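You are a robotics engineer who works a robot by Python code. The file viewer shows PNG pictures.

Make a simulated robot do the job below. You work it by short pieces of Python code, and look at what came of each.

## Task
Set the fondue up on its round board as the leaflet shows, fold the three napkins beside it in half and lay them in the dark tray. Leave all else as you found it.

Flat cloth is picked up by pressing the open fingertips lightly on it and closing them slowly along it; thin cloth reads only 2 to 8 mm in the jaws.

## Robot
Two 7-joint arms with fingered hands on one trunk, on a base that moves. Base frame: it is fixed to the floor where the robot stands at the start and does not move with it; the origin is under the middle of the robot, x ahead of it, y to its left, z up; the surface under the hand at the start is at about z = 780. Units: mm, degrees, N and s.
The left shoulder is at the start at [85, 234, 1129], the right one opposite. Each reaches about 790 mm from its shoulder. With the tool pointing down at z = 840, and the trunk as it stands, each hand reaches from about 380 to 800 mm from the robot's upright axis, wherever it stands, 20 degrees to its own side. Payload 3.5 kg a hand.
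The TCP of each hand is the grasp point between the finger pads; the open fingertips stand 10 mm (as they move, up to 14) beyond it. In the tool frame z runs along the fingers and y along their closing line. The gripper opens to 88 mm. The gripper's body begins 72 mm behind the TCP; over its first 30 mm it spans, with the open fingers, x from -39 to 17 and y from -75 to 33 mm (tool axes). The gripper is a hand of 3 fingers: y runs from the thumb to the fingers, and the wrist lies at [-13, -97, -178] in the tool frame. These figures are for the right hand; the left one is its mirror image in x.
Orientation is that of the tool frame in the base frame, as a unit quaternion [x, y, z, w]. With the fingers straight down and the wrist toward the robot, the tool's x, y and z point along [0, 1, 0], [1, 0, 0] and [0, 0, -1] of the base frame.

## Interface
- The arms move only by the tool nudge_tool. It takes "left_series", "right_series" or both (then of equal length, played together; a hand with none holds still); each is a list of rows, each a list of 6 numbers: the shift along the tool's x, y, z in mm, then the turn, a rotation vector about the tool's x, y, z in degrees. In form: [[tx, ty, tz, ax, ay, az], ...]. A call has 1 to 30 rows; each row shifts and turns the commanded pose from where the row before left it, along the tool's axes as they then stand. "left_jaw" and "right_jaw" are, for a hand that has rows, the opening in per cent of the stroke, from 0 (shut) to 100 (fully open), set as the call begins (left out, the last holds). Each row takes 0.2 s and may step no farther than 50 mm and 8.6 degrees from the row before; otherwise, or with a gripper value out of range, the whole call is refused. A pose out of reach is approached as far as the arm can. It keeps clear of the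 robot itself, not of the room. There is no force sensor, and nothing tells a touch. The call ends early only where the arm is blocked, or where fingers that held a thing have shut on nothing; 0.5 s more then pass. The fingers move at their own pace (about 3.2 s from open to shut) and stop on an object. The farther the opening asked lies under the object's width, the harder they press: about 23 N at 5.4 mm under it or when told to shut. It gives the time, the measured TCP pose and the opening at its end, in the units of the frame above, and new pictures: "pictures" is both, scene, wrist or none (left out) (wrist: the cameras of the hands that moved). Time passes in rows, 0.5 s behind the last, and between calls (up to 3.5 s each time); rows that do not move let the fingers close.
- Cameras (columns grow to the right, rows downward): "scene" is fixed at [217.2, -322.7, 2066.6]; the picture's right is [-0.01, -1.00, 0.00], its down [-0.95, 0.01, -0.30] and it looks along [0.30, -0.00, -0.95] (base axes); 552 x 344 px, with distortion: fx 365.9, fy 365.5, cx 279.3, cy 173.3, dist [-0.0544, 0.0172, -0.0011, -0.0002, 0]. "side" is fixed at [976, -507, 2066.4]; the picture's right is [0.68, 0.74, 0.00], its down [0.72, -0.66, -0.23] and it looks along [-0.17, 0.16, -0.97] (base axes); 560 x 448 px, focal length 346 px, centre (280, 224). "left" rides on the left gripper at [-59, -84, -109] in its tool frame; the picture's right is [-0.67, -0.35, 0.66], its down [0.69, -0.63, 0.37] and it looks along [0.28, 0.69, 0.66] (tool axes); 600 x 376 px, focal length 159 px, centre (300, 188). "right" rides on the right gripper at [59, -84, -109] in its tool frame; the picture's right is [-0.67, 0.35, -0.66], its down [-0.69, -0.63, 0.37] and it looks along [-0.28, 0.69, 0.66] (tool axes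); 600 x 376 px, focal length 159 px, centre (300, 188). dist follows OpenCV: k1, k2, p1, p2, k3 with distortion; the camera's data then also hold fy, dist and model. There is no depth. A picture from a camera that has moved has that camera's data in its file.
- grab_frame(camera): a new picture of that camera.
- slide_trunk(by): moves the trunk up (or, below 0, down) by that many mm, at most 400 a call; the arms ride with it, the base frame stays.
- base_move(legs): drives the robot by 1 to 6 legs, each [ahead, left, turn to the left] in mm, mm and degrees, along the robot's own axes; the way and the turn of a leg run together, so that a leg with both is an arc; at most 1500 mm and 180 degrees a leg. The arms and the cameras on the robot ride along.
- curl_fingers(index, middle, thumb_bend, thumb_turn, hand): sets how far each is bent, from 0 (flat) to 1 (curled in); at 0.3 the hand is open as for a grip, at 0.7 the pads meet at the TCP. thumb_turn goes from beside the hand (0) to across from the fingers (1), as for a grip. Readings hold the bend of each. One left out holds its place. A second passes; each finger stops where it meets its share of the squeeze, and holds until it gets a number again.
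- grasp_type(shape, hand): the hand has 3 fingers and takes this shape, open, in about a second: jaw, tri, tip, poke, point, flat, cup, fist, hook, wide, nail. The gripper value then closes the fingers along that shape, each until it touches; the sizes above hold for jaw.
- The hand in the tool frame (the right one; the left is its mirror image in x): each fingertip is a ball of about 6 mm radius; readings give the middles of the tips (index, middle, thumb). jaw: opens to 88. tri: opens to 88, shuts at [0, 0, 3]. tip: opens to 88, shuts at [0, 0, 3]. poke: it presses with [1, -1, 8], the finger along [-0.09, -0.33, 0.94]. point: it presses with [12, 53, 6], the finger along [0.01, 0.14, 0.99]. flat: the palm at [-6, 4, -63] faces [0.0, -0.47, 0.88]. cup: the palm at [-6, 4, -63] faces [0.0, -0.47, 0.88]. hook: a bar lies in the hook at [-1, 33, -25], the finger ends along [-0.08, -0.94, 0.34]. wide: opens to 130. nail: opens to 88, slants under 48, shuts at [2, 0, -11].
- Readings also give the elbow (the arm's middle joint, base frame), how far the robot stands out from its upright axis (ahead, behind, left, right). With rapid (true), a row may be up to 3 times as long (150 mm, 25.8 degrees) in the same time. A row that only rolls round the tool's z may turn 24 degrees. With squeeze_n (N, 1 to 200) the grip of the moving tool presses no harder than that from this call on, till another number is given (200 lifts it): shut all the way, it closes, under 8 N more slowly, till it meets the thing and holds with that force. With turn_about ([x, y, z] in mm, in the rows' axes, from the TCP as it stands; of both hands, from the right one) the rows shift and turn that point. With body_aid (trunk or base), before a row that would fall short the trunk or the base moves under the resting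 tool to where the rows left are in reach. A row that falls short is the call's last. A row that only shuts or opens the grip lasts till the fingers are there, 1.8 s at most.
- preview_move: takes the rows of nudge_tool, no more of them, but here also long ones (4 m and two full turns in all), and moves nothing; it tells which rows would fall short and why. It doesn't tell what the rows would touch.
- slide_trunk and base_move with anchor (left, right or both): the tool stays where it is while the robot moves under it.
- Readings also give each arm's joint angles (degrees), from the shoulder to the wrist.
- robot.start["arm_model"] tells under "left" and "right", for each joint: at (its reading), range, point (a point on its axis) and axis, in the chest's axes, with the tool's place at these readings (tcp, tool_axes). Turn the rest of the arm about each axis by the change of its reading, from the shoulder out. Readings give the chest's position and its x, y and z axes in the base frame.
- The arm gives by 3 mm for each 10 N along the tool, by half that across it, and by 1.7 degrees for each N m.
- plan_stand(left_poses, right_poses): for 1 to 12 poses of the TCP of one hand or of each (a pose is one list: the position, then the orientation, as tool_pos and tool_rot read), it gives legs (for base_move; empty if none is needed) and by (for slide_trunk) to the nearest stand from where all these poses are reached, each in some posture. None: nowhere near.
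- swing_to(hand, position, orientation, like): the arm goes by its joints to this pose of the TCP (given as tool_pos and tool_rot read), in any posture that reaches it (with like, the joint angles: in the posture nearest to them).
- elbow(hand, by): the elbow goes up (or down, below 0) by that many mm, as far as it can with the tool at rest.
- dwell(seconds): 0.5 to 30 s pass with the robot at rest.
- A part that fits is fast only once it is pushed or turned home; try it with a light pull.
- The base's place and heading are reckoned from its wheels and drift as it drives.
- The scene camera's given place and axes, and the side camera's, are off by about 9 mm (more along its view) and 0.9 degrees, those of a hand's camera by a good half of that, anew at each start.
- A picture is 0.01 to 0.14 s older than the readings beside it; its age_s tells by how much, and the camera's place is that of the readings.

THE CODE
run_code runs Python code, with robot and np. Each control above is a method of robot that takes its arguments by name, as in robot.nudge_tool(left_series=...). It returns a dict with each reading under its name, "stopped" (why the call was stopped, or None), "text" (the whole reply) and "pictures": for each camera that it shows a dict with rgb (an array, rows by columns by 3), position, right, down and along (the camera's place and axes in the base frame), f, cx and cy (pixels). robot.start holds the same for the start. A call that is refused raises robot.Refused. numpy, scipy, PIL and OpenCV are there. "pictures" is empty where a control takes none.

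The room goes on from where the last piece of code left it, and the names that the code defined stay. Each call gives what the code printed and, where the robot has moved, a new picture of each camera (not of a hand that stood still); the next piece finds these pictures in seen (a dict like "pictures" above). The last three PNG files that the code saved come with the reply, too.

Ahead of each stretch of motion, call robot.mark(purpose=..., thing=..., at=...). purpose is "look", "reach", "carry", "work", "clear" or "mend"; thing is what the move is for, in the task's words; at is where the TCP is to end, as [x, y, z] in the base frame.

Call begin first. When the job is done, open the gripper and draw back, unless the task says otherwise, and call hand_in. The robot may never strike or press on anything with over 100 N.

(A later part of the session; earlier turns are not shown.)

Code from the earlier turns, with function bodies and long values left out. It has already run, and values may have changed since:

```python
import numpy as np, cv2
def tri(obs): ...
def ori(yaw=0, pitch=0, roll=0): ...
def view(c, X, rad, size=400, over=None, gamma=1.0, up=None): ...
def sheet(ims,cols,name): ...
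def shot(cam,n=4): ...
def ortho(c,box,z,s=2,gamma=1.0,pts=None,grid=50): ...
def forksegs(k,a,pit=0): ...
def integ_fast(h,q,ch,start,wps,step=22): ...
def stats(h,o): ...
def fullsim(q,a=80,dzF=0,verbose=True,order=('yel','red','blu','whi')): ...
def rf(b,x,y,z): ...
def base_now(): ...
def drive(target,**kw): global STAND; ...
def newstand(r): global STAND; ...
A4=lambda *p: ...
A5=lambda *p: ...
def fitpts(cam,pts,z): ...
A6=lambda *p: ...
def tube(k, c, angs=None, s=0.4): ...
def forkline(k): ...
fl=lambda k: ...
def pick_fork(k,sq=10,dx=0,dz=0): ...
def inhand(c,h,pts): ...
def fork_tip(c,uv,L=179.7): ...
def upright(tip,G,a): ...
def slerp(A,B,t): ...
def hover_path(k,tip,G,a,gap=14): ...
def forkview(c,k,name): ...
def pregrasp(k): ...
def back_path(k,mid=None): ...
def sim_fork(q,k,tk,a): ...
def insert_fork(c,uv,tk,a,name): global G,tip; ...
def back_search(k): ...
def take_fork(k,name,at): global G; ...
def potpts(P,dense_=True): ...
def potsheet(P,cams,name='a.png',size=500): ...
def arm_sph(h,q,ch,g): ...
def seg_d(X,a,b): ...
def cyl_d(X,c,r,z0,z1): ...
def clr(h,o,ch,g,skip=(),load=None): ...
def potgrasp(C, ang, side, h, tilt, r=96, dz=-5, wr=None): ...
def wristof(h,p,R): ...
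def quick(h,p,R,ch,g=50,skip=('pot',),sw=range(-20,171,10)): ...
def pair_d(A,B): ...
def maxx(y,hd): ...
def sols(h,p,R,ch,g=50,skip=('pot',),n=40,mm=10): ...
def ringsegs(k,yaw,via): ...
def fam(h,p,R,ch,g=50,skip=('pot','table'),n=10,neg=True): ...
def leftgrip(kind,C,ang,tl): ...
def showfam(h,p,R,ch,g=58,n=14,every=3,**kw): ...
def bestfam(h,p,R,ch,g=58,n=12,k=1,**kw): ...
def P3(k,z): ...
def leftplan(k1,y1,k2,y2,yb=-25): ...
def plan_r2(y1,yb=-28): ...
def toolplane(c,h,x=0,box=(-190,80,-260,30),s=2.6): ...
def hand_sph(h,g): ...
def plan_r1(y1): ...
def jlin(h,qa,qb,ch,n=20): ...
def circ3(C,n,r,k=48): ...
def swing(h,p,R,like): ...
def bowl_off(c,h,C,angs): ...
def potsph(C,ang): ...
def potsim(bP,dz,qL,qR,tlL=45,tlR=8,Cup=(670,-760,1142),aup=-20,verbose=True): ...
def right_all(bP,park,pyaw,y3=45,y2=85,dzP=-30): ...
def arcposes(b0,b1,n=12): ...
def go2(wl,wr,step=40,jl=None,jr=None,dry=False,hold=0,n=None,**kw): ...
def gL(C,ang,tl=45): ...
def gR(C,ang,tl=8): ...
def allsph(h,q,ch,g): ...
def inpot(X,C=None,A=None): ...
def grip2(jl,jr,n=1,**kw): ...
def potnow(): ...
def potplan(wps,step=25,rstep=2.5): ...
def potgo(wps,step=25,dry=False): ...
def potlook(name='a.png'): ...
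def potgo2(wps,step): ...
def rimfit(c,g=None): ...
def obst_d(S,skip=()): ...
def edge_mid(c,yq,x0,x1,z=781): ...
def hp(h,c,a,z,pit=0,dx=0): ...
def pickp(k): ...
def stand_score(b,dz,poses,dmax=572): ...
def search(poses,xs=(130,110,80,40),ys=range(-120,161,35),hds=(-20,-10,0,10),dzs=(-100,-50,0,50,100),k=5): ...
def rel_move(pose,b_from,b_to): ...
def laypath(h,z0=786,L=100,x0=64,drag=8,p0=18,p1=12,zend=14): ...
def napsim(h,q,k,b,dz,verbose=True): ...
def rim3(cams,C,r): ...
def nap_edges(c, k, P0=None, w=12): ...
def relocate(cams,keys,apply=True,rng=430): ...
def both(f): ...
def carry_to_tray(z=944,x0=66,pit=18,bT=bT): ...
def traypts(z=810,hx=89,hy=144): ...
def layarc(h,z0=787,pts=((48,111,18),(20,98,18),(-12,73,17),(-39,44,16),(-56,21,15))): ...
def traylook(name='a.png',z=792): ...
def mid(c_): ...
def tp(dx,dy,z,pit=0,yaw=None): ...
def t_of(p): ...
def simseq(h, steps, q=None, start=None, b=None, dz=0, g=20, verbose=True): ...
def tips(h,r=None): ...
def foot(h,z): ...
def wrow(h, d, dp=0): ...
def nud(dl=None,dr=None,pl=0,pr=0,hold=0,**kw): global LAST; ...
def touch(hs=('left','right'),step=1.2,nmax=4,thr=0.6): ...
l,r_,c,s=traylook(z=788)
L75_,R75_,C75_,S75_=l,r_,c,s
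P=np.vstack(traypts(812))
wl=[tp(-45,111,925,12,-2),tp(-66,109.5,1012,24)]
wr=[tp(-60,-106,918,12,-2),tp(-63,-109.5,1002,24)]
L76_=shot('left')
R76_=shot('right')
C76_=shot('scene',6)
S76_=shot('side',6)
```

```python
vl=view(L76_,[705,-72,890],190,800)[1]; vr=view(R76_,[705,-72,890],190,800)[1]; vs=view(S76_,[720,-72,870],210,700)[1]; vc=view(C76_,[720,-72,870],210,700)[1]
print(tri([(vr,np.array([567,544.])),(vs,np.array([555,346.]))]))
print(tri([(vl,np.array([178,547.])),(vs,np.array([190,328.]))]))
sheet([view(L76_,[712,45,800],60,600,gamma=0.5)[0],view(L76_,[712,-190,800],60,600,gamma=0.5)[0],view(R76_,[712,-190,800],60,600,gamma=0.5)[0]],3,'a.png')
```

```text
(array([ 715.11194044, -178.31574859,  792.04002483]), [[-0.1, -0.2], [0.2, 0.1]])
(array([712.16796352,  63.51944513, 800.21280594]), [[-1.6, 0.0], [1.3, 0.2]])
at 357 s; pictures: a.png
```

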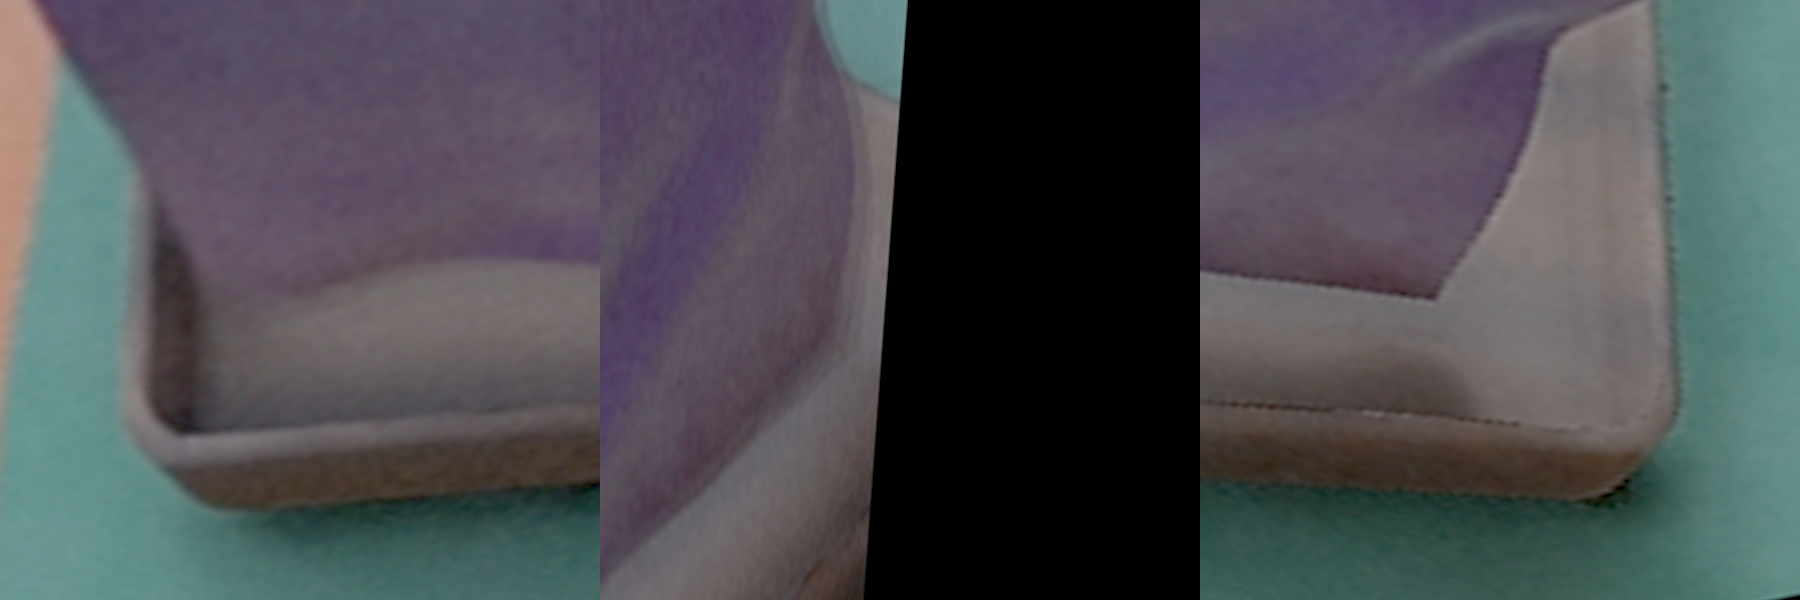

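```python
robot.mark(purpose='work',thing='purple napkin',at=[837,33,888])
def W2(pts,hw=109.3,dy=0,dzl=0,dxl=0): return [tp(a+dxl,dy+hw,z+dzl,p)+((b,) if b else ()) for a,z,p,b in pts],[tp(a,dy-hw,z,p)+((b,) if b else ()) for a,z,p,b in pts]
wl,wr=W2([(-82,1002,24,4),(-42,987,23,15)],dy=-5,dzl=3)
r=go2(wl,wr,step=12)
L77_=shot('left');R77_=shot('right')
sheet([view(k,[715,-72,810],170,800,gamma=0.5)[0] for k in (L77_,R77_)],2,'a.png')
```

```text
t 358.7 stopped: None
left [728.6  32.1 990.5] ypr [ 0.4 23.3 -0. ] gap 0.0 q [70.0, 23.6, -41.7, 100.1, 46.1, -122.8, 106.2] elbow [536.0, 292.0, 998.0]
right [ 729.8 -186.3  987.2] ypr [ 0.3 22.9 -0. ] gap 0.0 q [52.4, 22.9, -6.7, 100.7, 45.4, -92.7, 43.7] elbow [367.0, -272.0, 930.0]
at 359 s; pictures: scene, right, left, side, a.png
```

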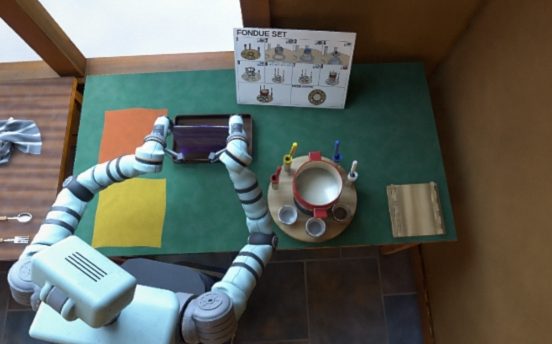

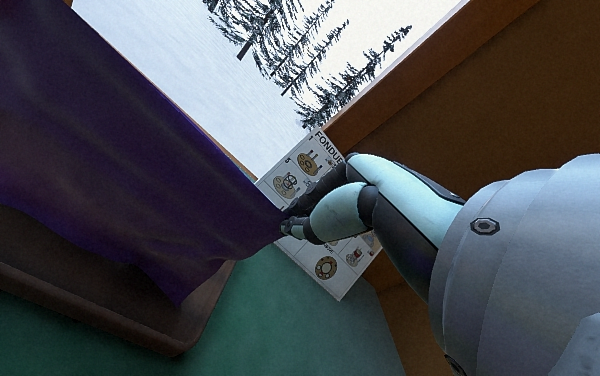

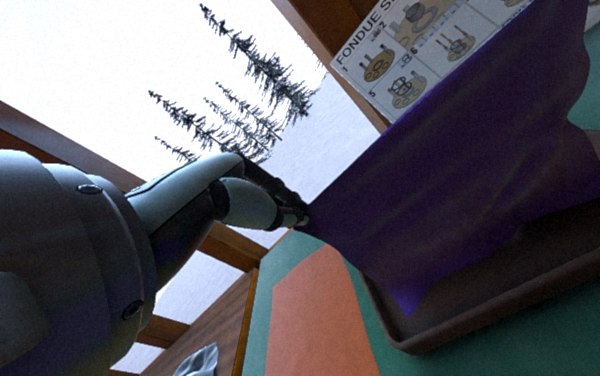

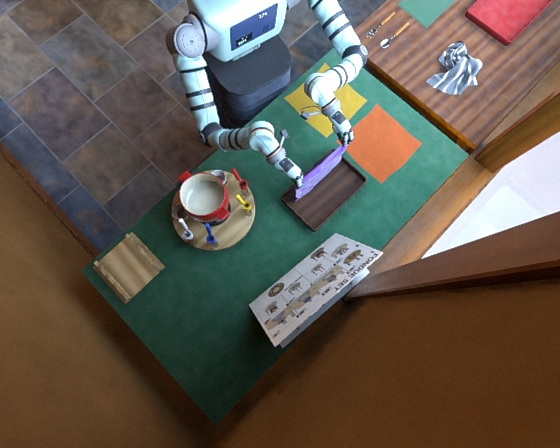

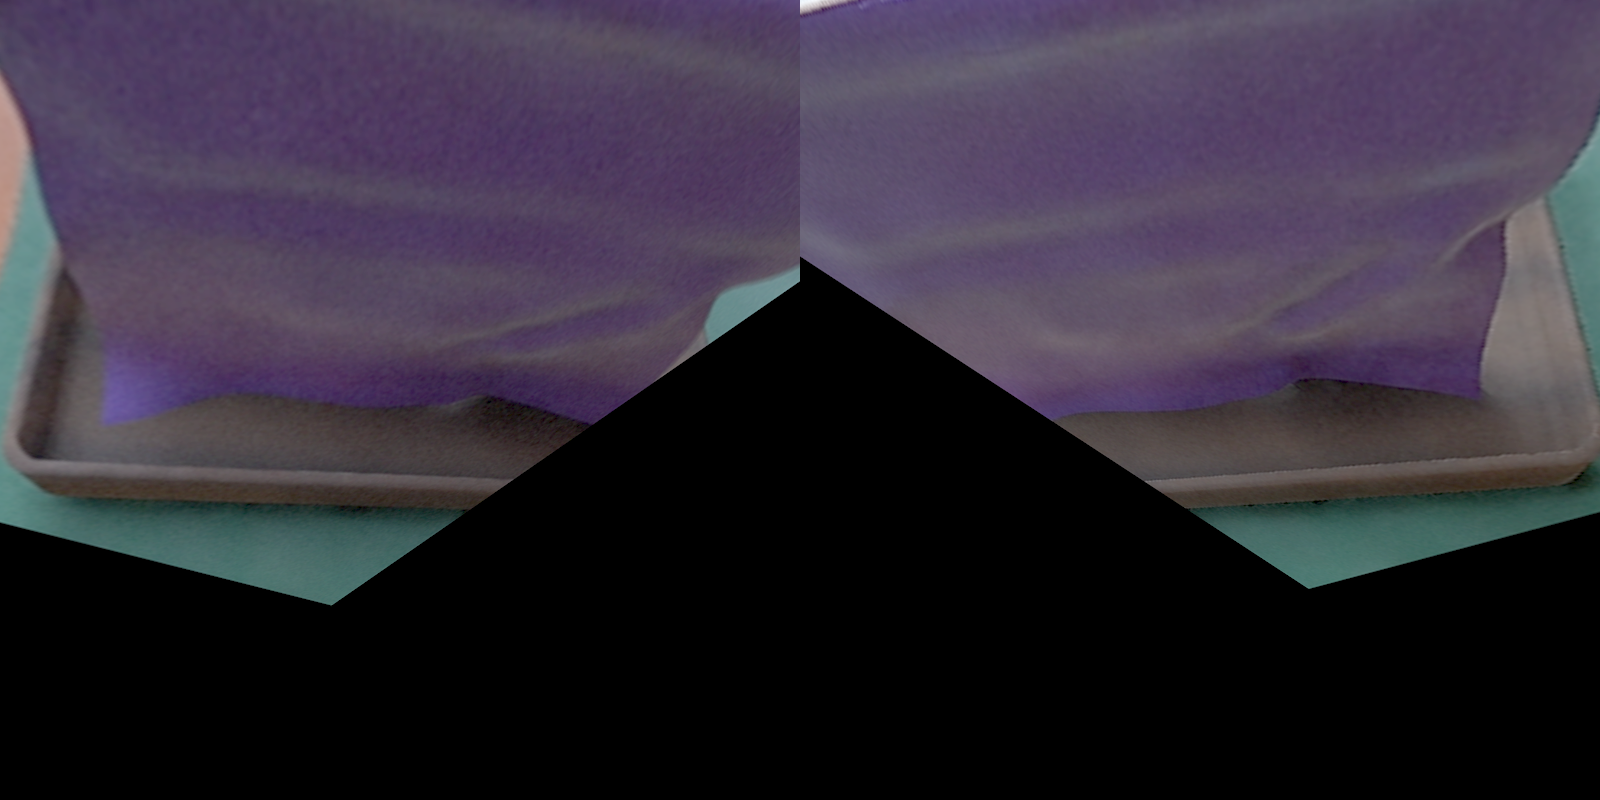

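```python
sheet([ortho(k,(670,790,-225,80),788,4,0.45,grid=20) for k in (L77_,R77_)],1,'a.png')
```

```text
at 359 s; pictures: a.png
```

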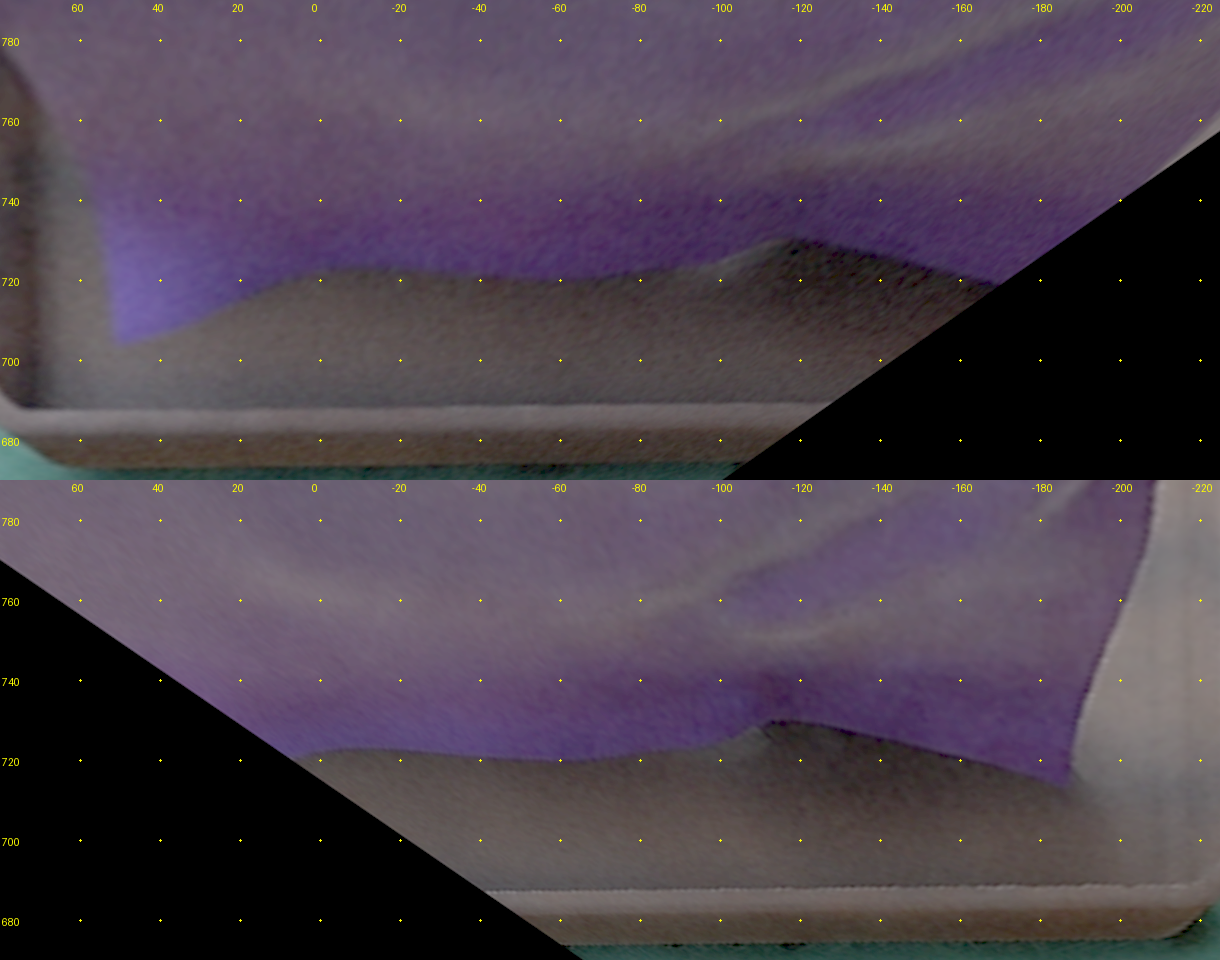

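```python
wl,wr=W2([(2,936,21,20),(66,882,18,0)],dy=-4,dzl=2)
simseq('right',[('lay',wr)])
r=go2(wl,wr,step=16)
L78_=shot('left');R78_=shot('right')
sheet([ortho(k,(670,870,-225,80),788,3.5,0.5,grid=20) for k in (L78_,R78_)],1,'a.png')
sheet([view(k,[790,-72,820],170,700,gamma=0.55)[0] for k in (L78_,R78_)],2,'b.png')
```

```text
lay q [65, 19, -14, 57, 37, -60, 27] elb [403, -230, 975] | elb min z 931 y -264..-230 | marg [105, 42, 133, 45, 119, 73, 129] | min|j6| 59 d 442..562 {'fred': 24, 'fyel': 78, 'board': 80, 'leaflet': 82}
t 361.8 stopped: None
left [836.3  33.3 883.7] ypr [ 0.2 17.9  0. ] gap 0.0 q [75.0, 22.2, -51.8, 64.5, 35.8, -81.9, 91.3] elbow [542.0, 273.0, 1016.0]
right [ 837.9 -185.   881.6] ypr [ 0.6 18.2 -0.2] gap 0.0 q [64.5, 18.5, -14.2, 57.0, 35.9, -59.2, 27.5] elbow [414.0, -237.0, 973.0]
at 362 s; pictures: scene, right, left, side, a.png, b.png
```

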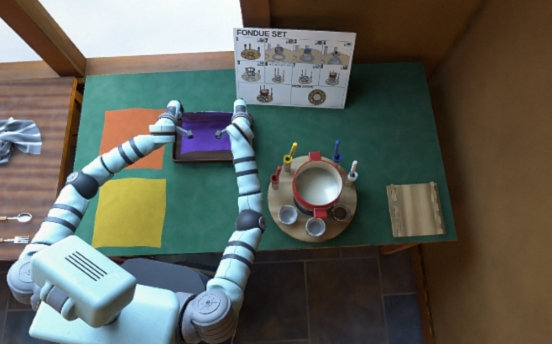

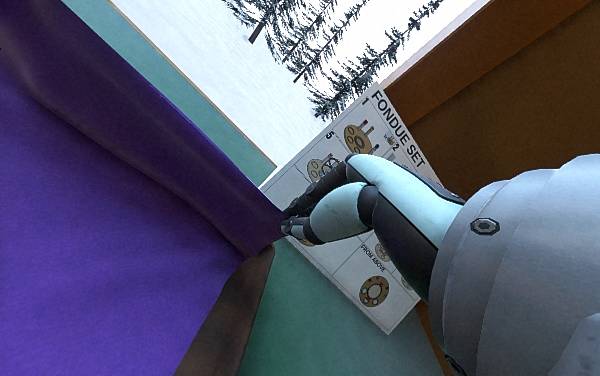

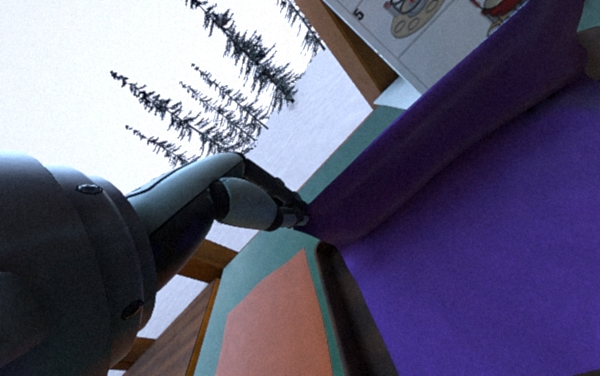

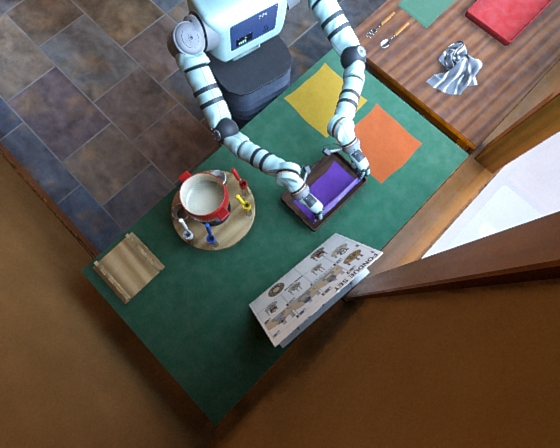

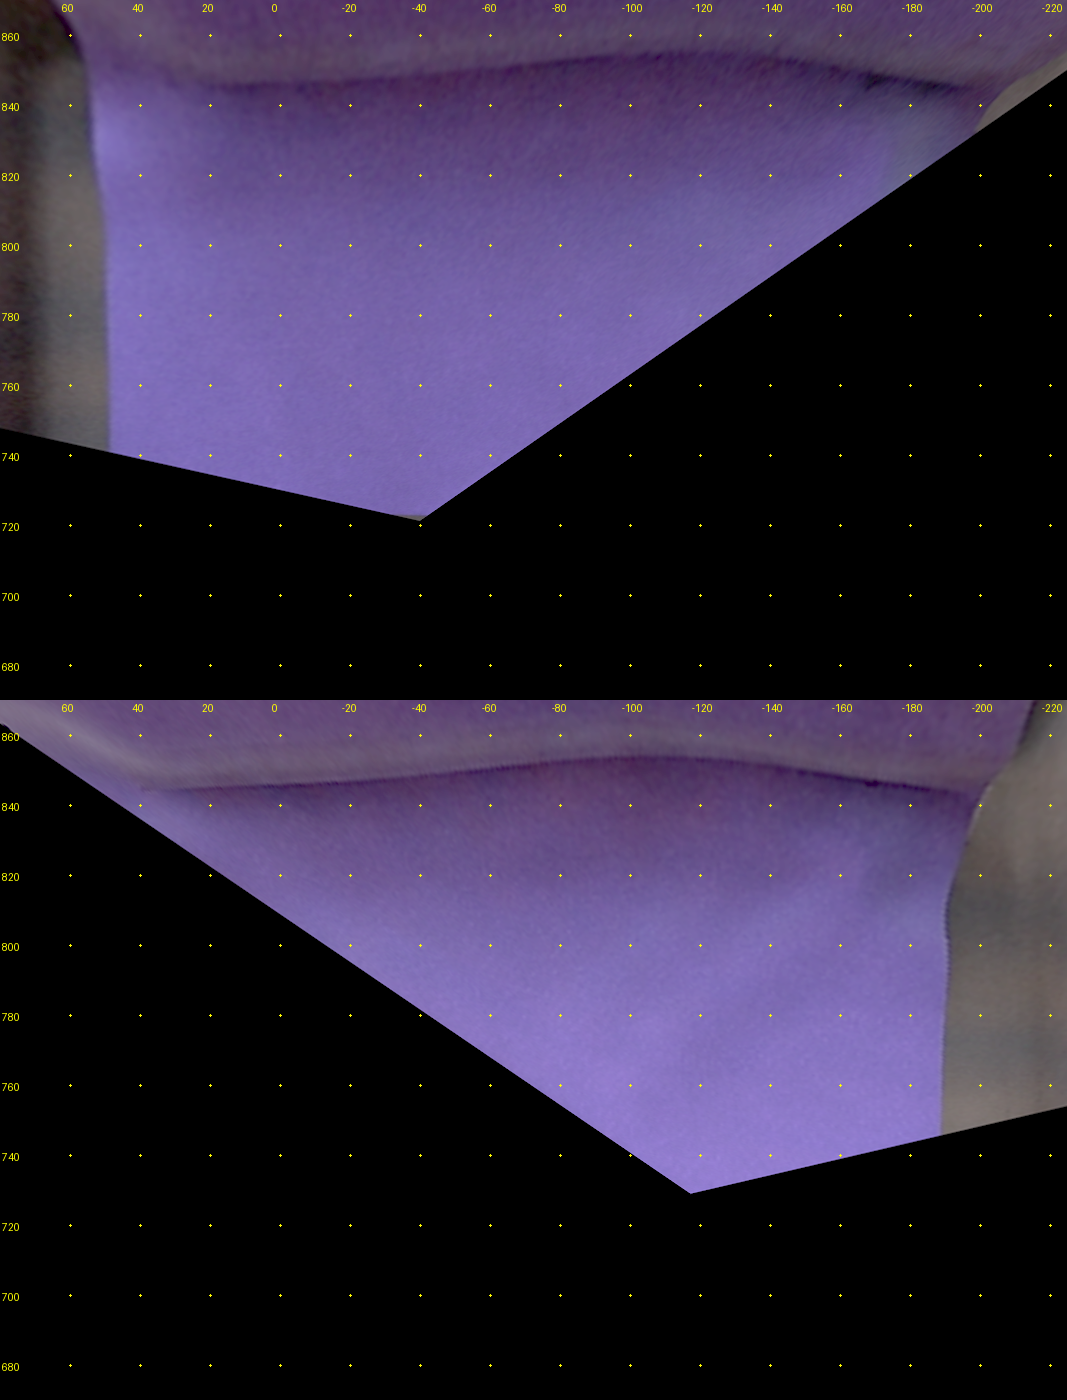

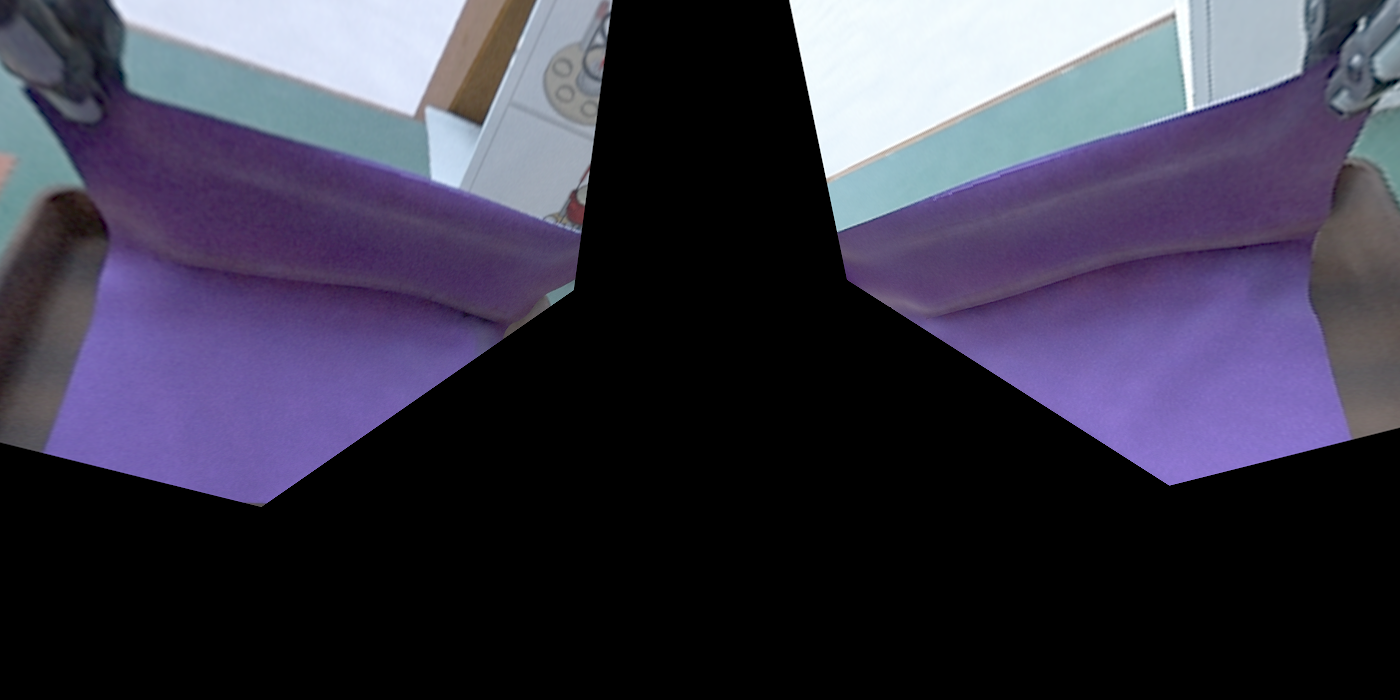

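```python
robot.mark(purpose='work',thing='purple napkin',at=[768,38,803])
wl,wr=W2([(24,853,14,20),(-3,806,8,0)],dy=1.5,dzl=0)
r=go2(wl,wr,step=15)
L79_=shot('left');R79_=shot('right'); C79_=shot('scene',6); S79_=shot('side',6)
sheet([ortho(k,(670,870,-225,80),788,2.8,0.6,grid=20) for k in (L79_,R79_,C79_,S79_)],2,'a.png')
sheet([view(k,[765,-72,800],150,700,gamma=0.6)[0] for k in (L79_,R79_)],2,'b.png')
```

```text
t 363.9 stopped: None
left [766.8  39.2 807.8] ypr [0.5 7.9 0.2] gap 0.0 q [65.6, 22.2, -51.7, 74.1, 40.8, -90.7, 96.3] elbow [523.0, 292.0, 970.0]
right [ 767.6 -179.7  807. ] ypr [0.2 7.8 0.1] gap 0.0 q [53.0, 17.8, -14.1, 69.3, 38.4, -72.4, 33.0] elbow [375.0, -243.0, 921.0]
at 364 s; pictures: scene, right, left, side, a.png, b.png
```

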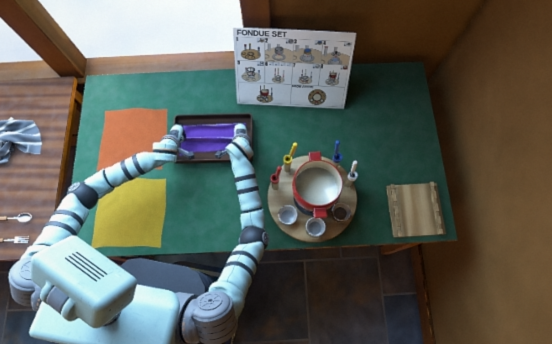

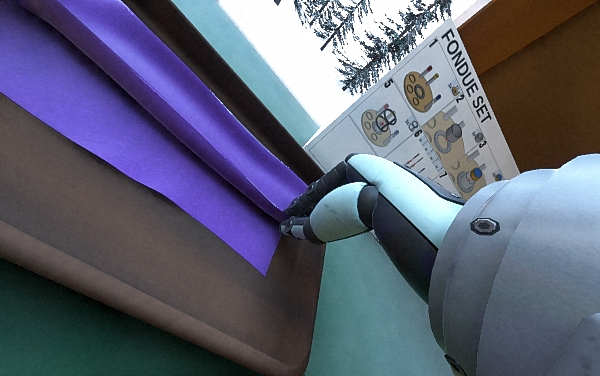

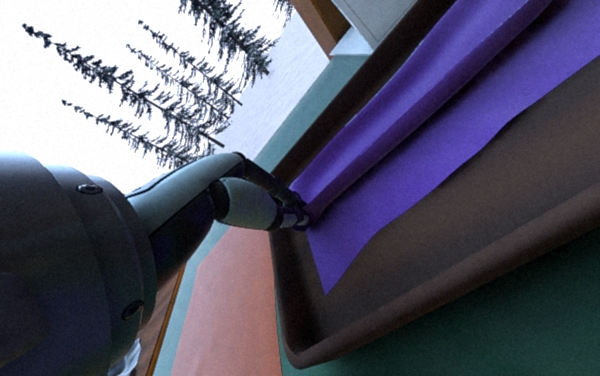

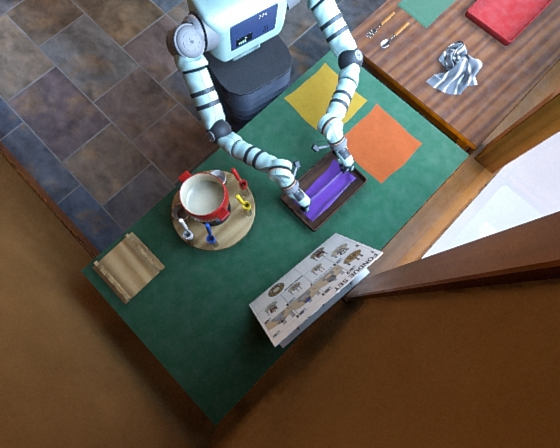

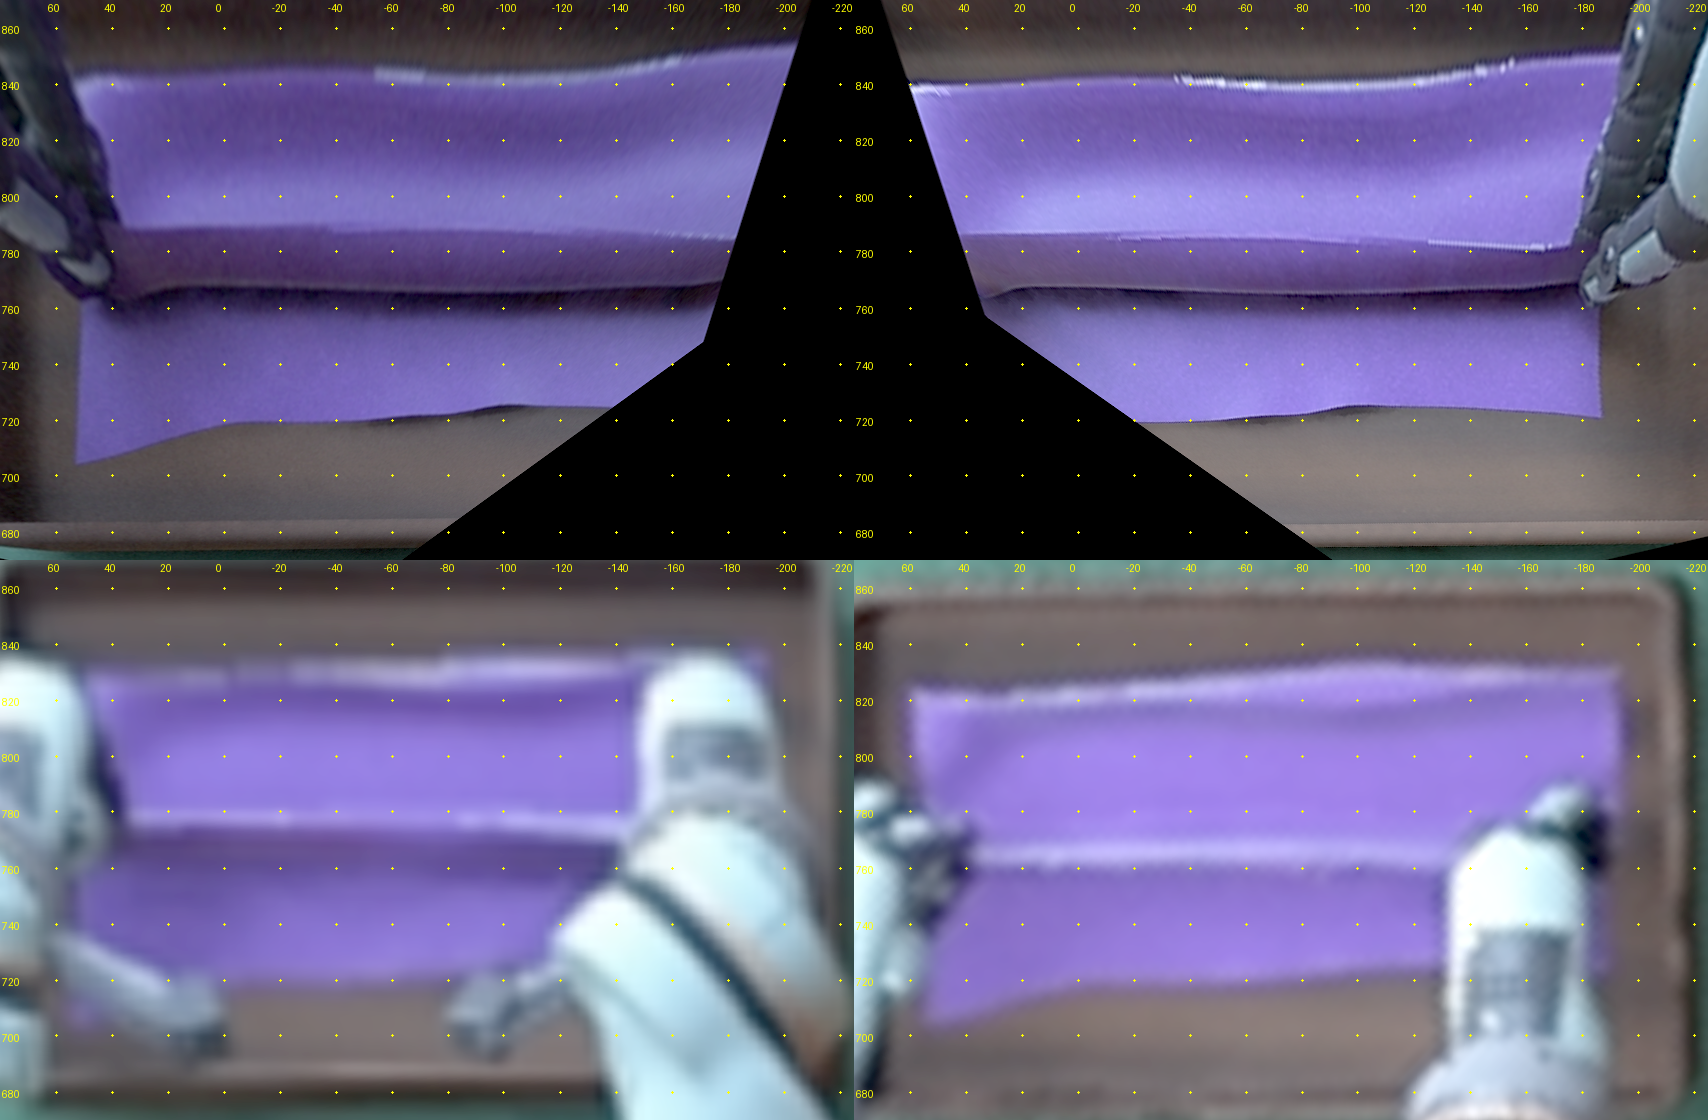

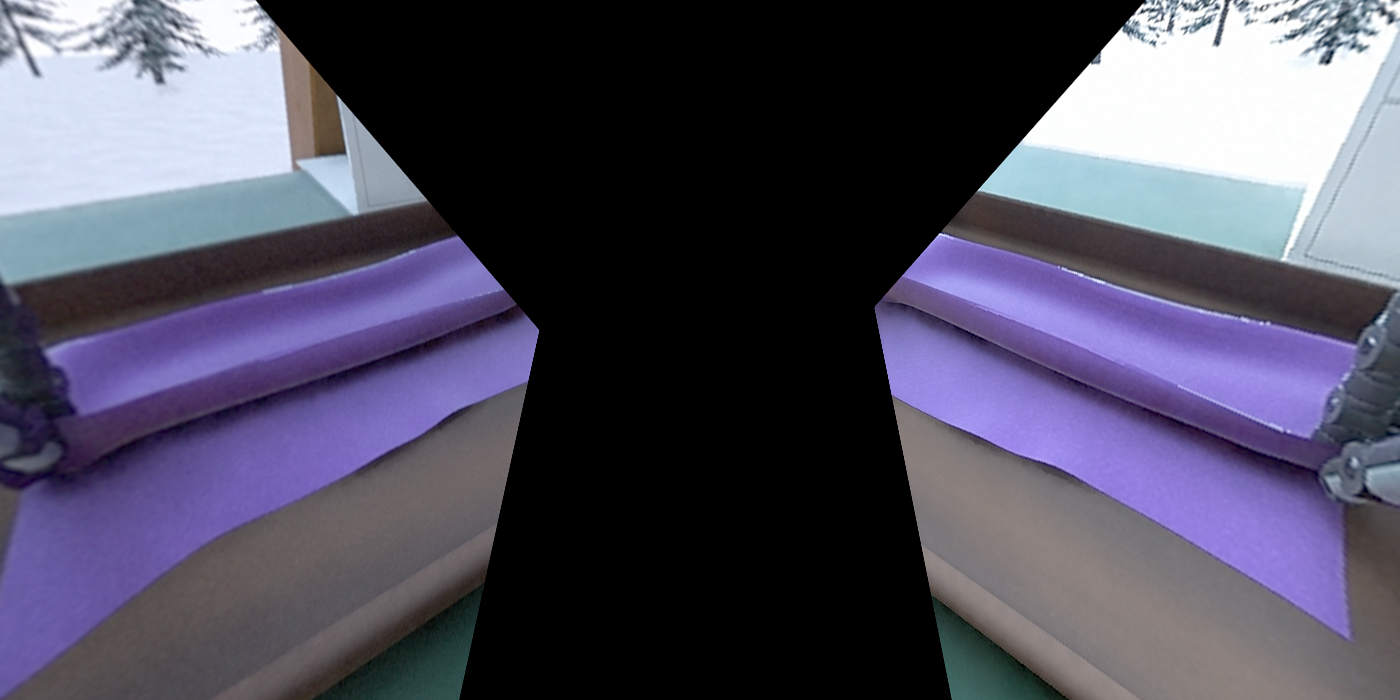

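```python
robot.mark(purpose='clear',thing='purple napkin',at=[765,39,803])
LAST=robot.nudge_tool(left_series=[wrow('left',[-2,0,-4.5],-2)],right_series=[wrow('right',[-1,0,-3.7],-2)]); 
r=grip2(24,24,n=3)
L80_=shot('left');R80_=shot('right'); C80_=shot('scene',6); S80_=shot('side',6)
sheet([ortho(k,(670,870,-225,80),788,2.8,0.6,grid=20) for k in (L80_,R80_,C80_,S80_)],2,'a.png')
sheet([view(L80_,[765,15,800],70,700,gamma=0.6)[0],view(R80_,[765,-155,800],70,700,gamma=0.6)[0]],2,'b.png')
```

```text
t 366.7 stopped: None
left [766.2  40.8 800. ] ypr [0.5 5.9 0.3] gap 22.9 q [65.6, 21.8, -51.3, 72.5, 42.4, -90.3, 94.9] elbow [522.0, 290.0, 969.0]
right [ 767.2 -181.8  802.2] ypr [0.5 6.  0. ] gap 23.8 q [53.8, 17.8, -14.0, 67.5, 39.7, -73.5, 32.3] elbow [378.0, -242.0, 924.0]
[[-4.8, 18.4, 2.9], [9.2, 17.7, 3.6], [-0.3, -18.8, 3.0]] [[4.0, 18.0, 2.6], [-10.0, 18.0, 2.7], [0.2, -19.4, 2.0]]
at 367 s; pictures: scene, right, left, side, a.png, b.png
```

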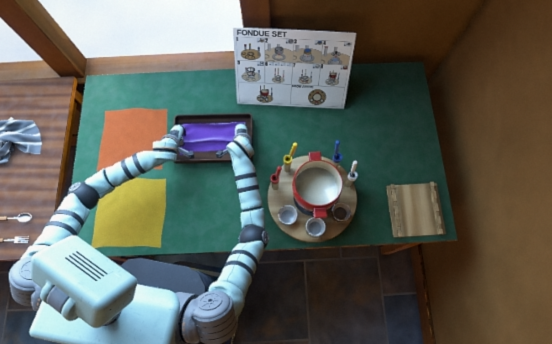

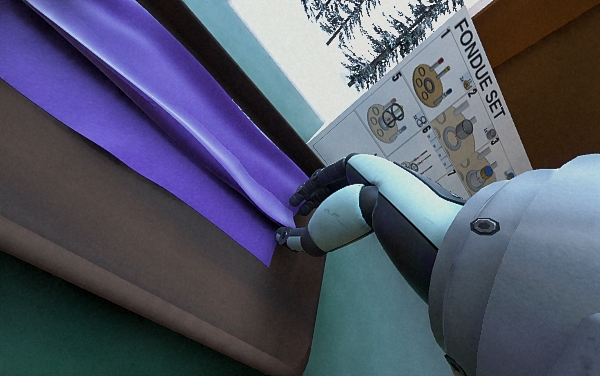

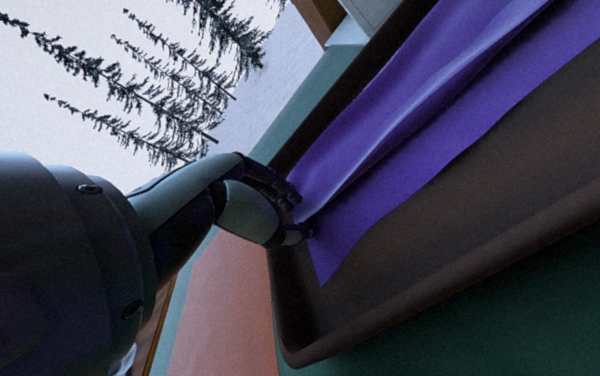

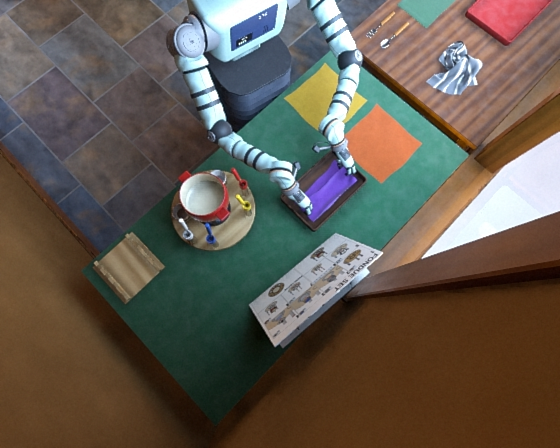

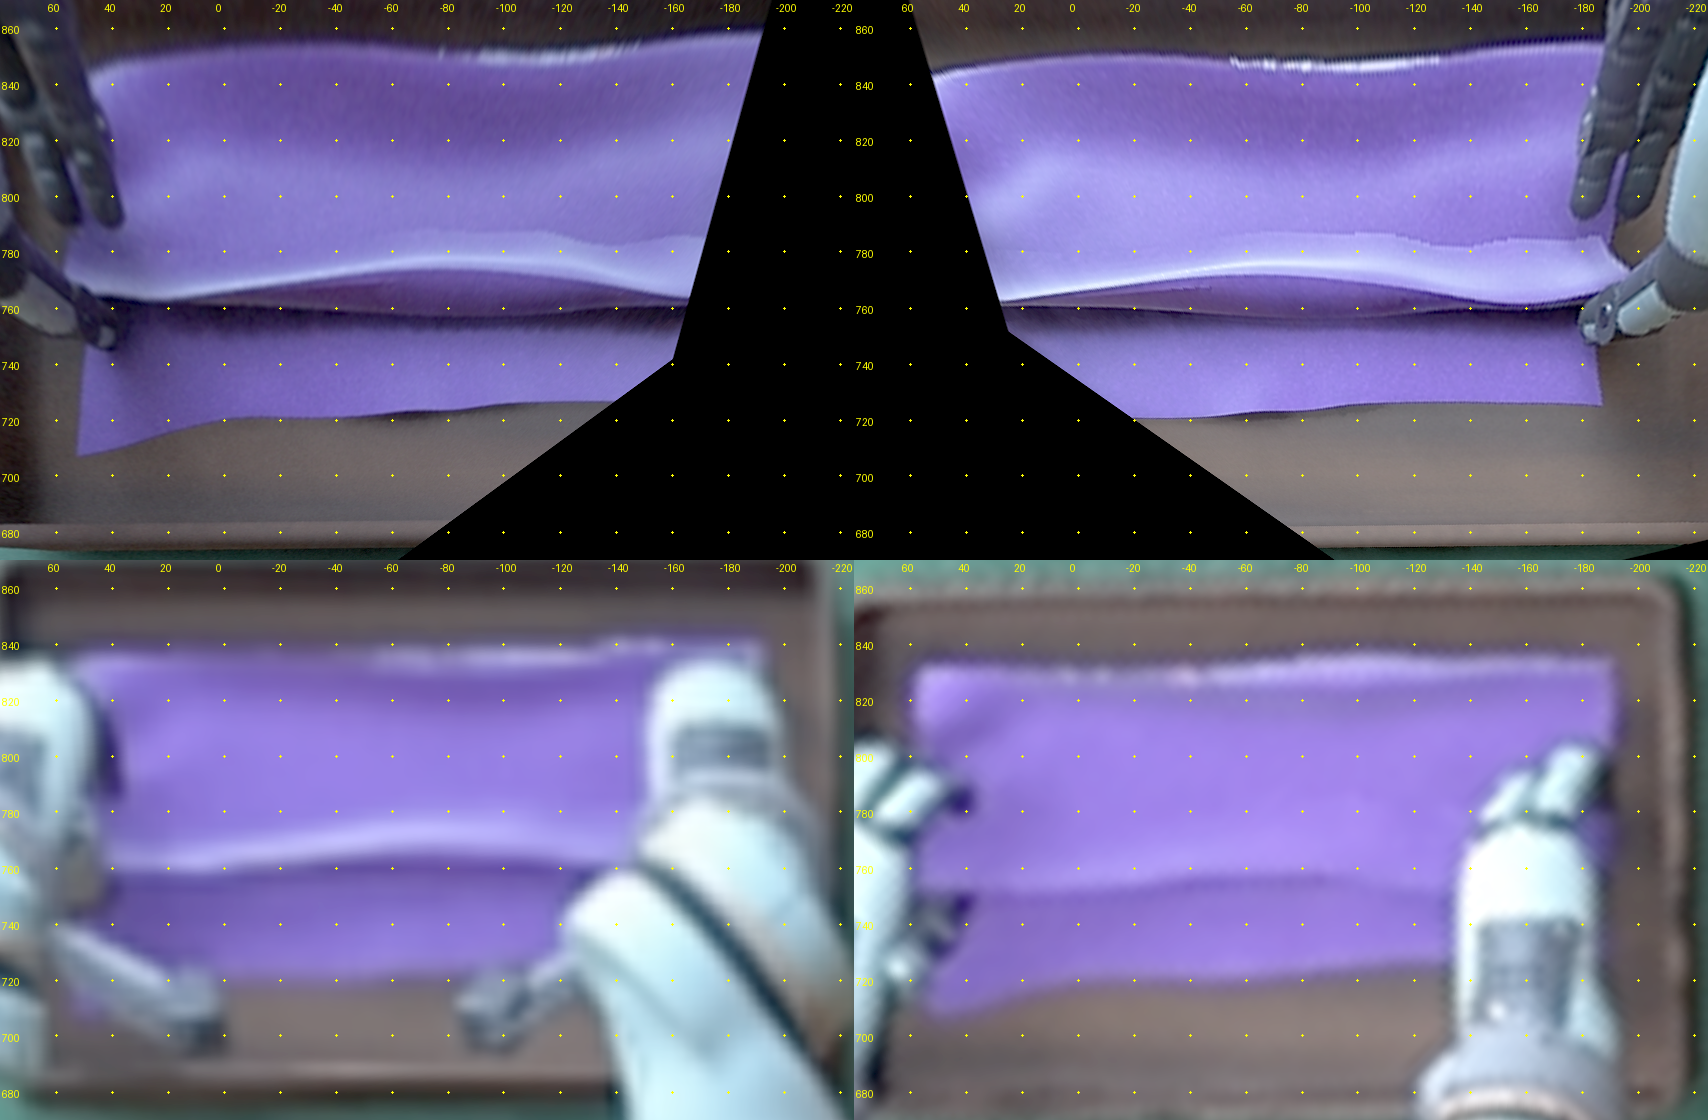

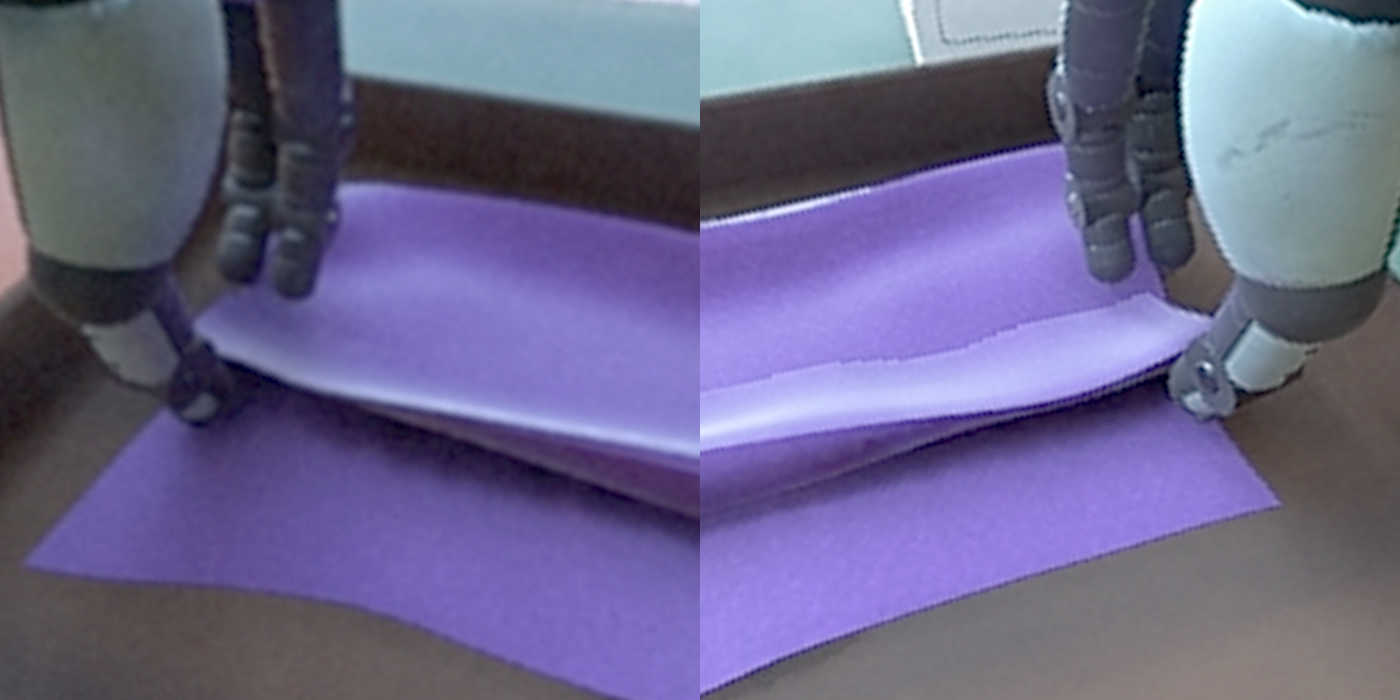

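```python
robot.mark(purpose='work',thing='purple napkin',at=[718,40,802])
wl=[(np.array([765,40,802.0]),ori(0.4,-2)),(np.array([742,40,802.0]),ori(0.4,-5))]; wr=[(np.array([766,-179.5,801.8]),ori(0.4,-2)),(np.array([743,-179.5,801.8]),ori(0.4,-5))]
r=go2(wl,wr,step=7)
print(tips('left').round(1),tips('right').round(1))
L81_=shot('left');R81_=shot('right')
sheet([ortho(k,(670,870,-225,80),788,2.8,0.6,grid=20) for k in (L81_,R81_)],2,'a.png')
sheet([view(L81_,[750,15,795],70,700,gamma=0.6)[0],view(R81_,[750,-155,795],70,700,gamma=0.6)[0]],2,'b.png')
```

```text
t 368.3 stopped: None
left [742.2  40.  802. ] ypr [ 0.1 -5.   0.1] gap 22.9 q [66.7, 21.3, -48.1, 71.6, 55.9, -97.5, 92.5] elbow [525.0, 286.0, 976.0]
right [ 742.8 -179.5  802.1] ypr [ 0.5 -5.4  0. ] gap 23.8 q [56.6, 16.5, -12.0, 65.4, 47.0, -89.3, 35.9] elbow [389.0, -235.0, 936.0]
[[760.2  35.2 797.5]
 [759.5  49.2 796.9]
 [723.2  39.6 800.7]] [[ 760.5 -175.3  797.8]
 [ 760.6 -189.3  797.7]
 [ 723.3 -179.5  801.9]]
at 368 s; pictures: scene, right, left, side, a.png, b.png
```

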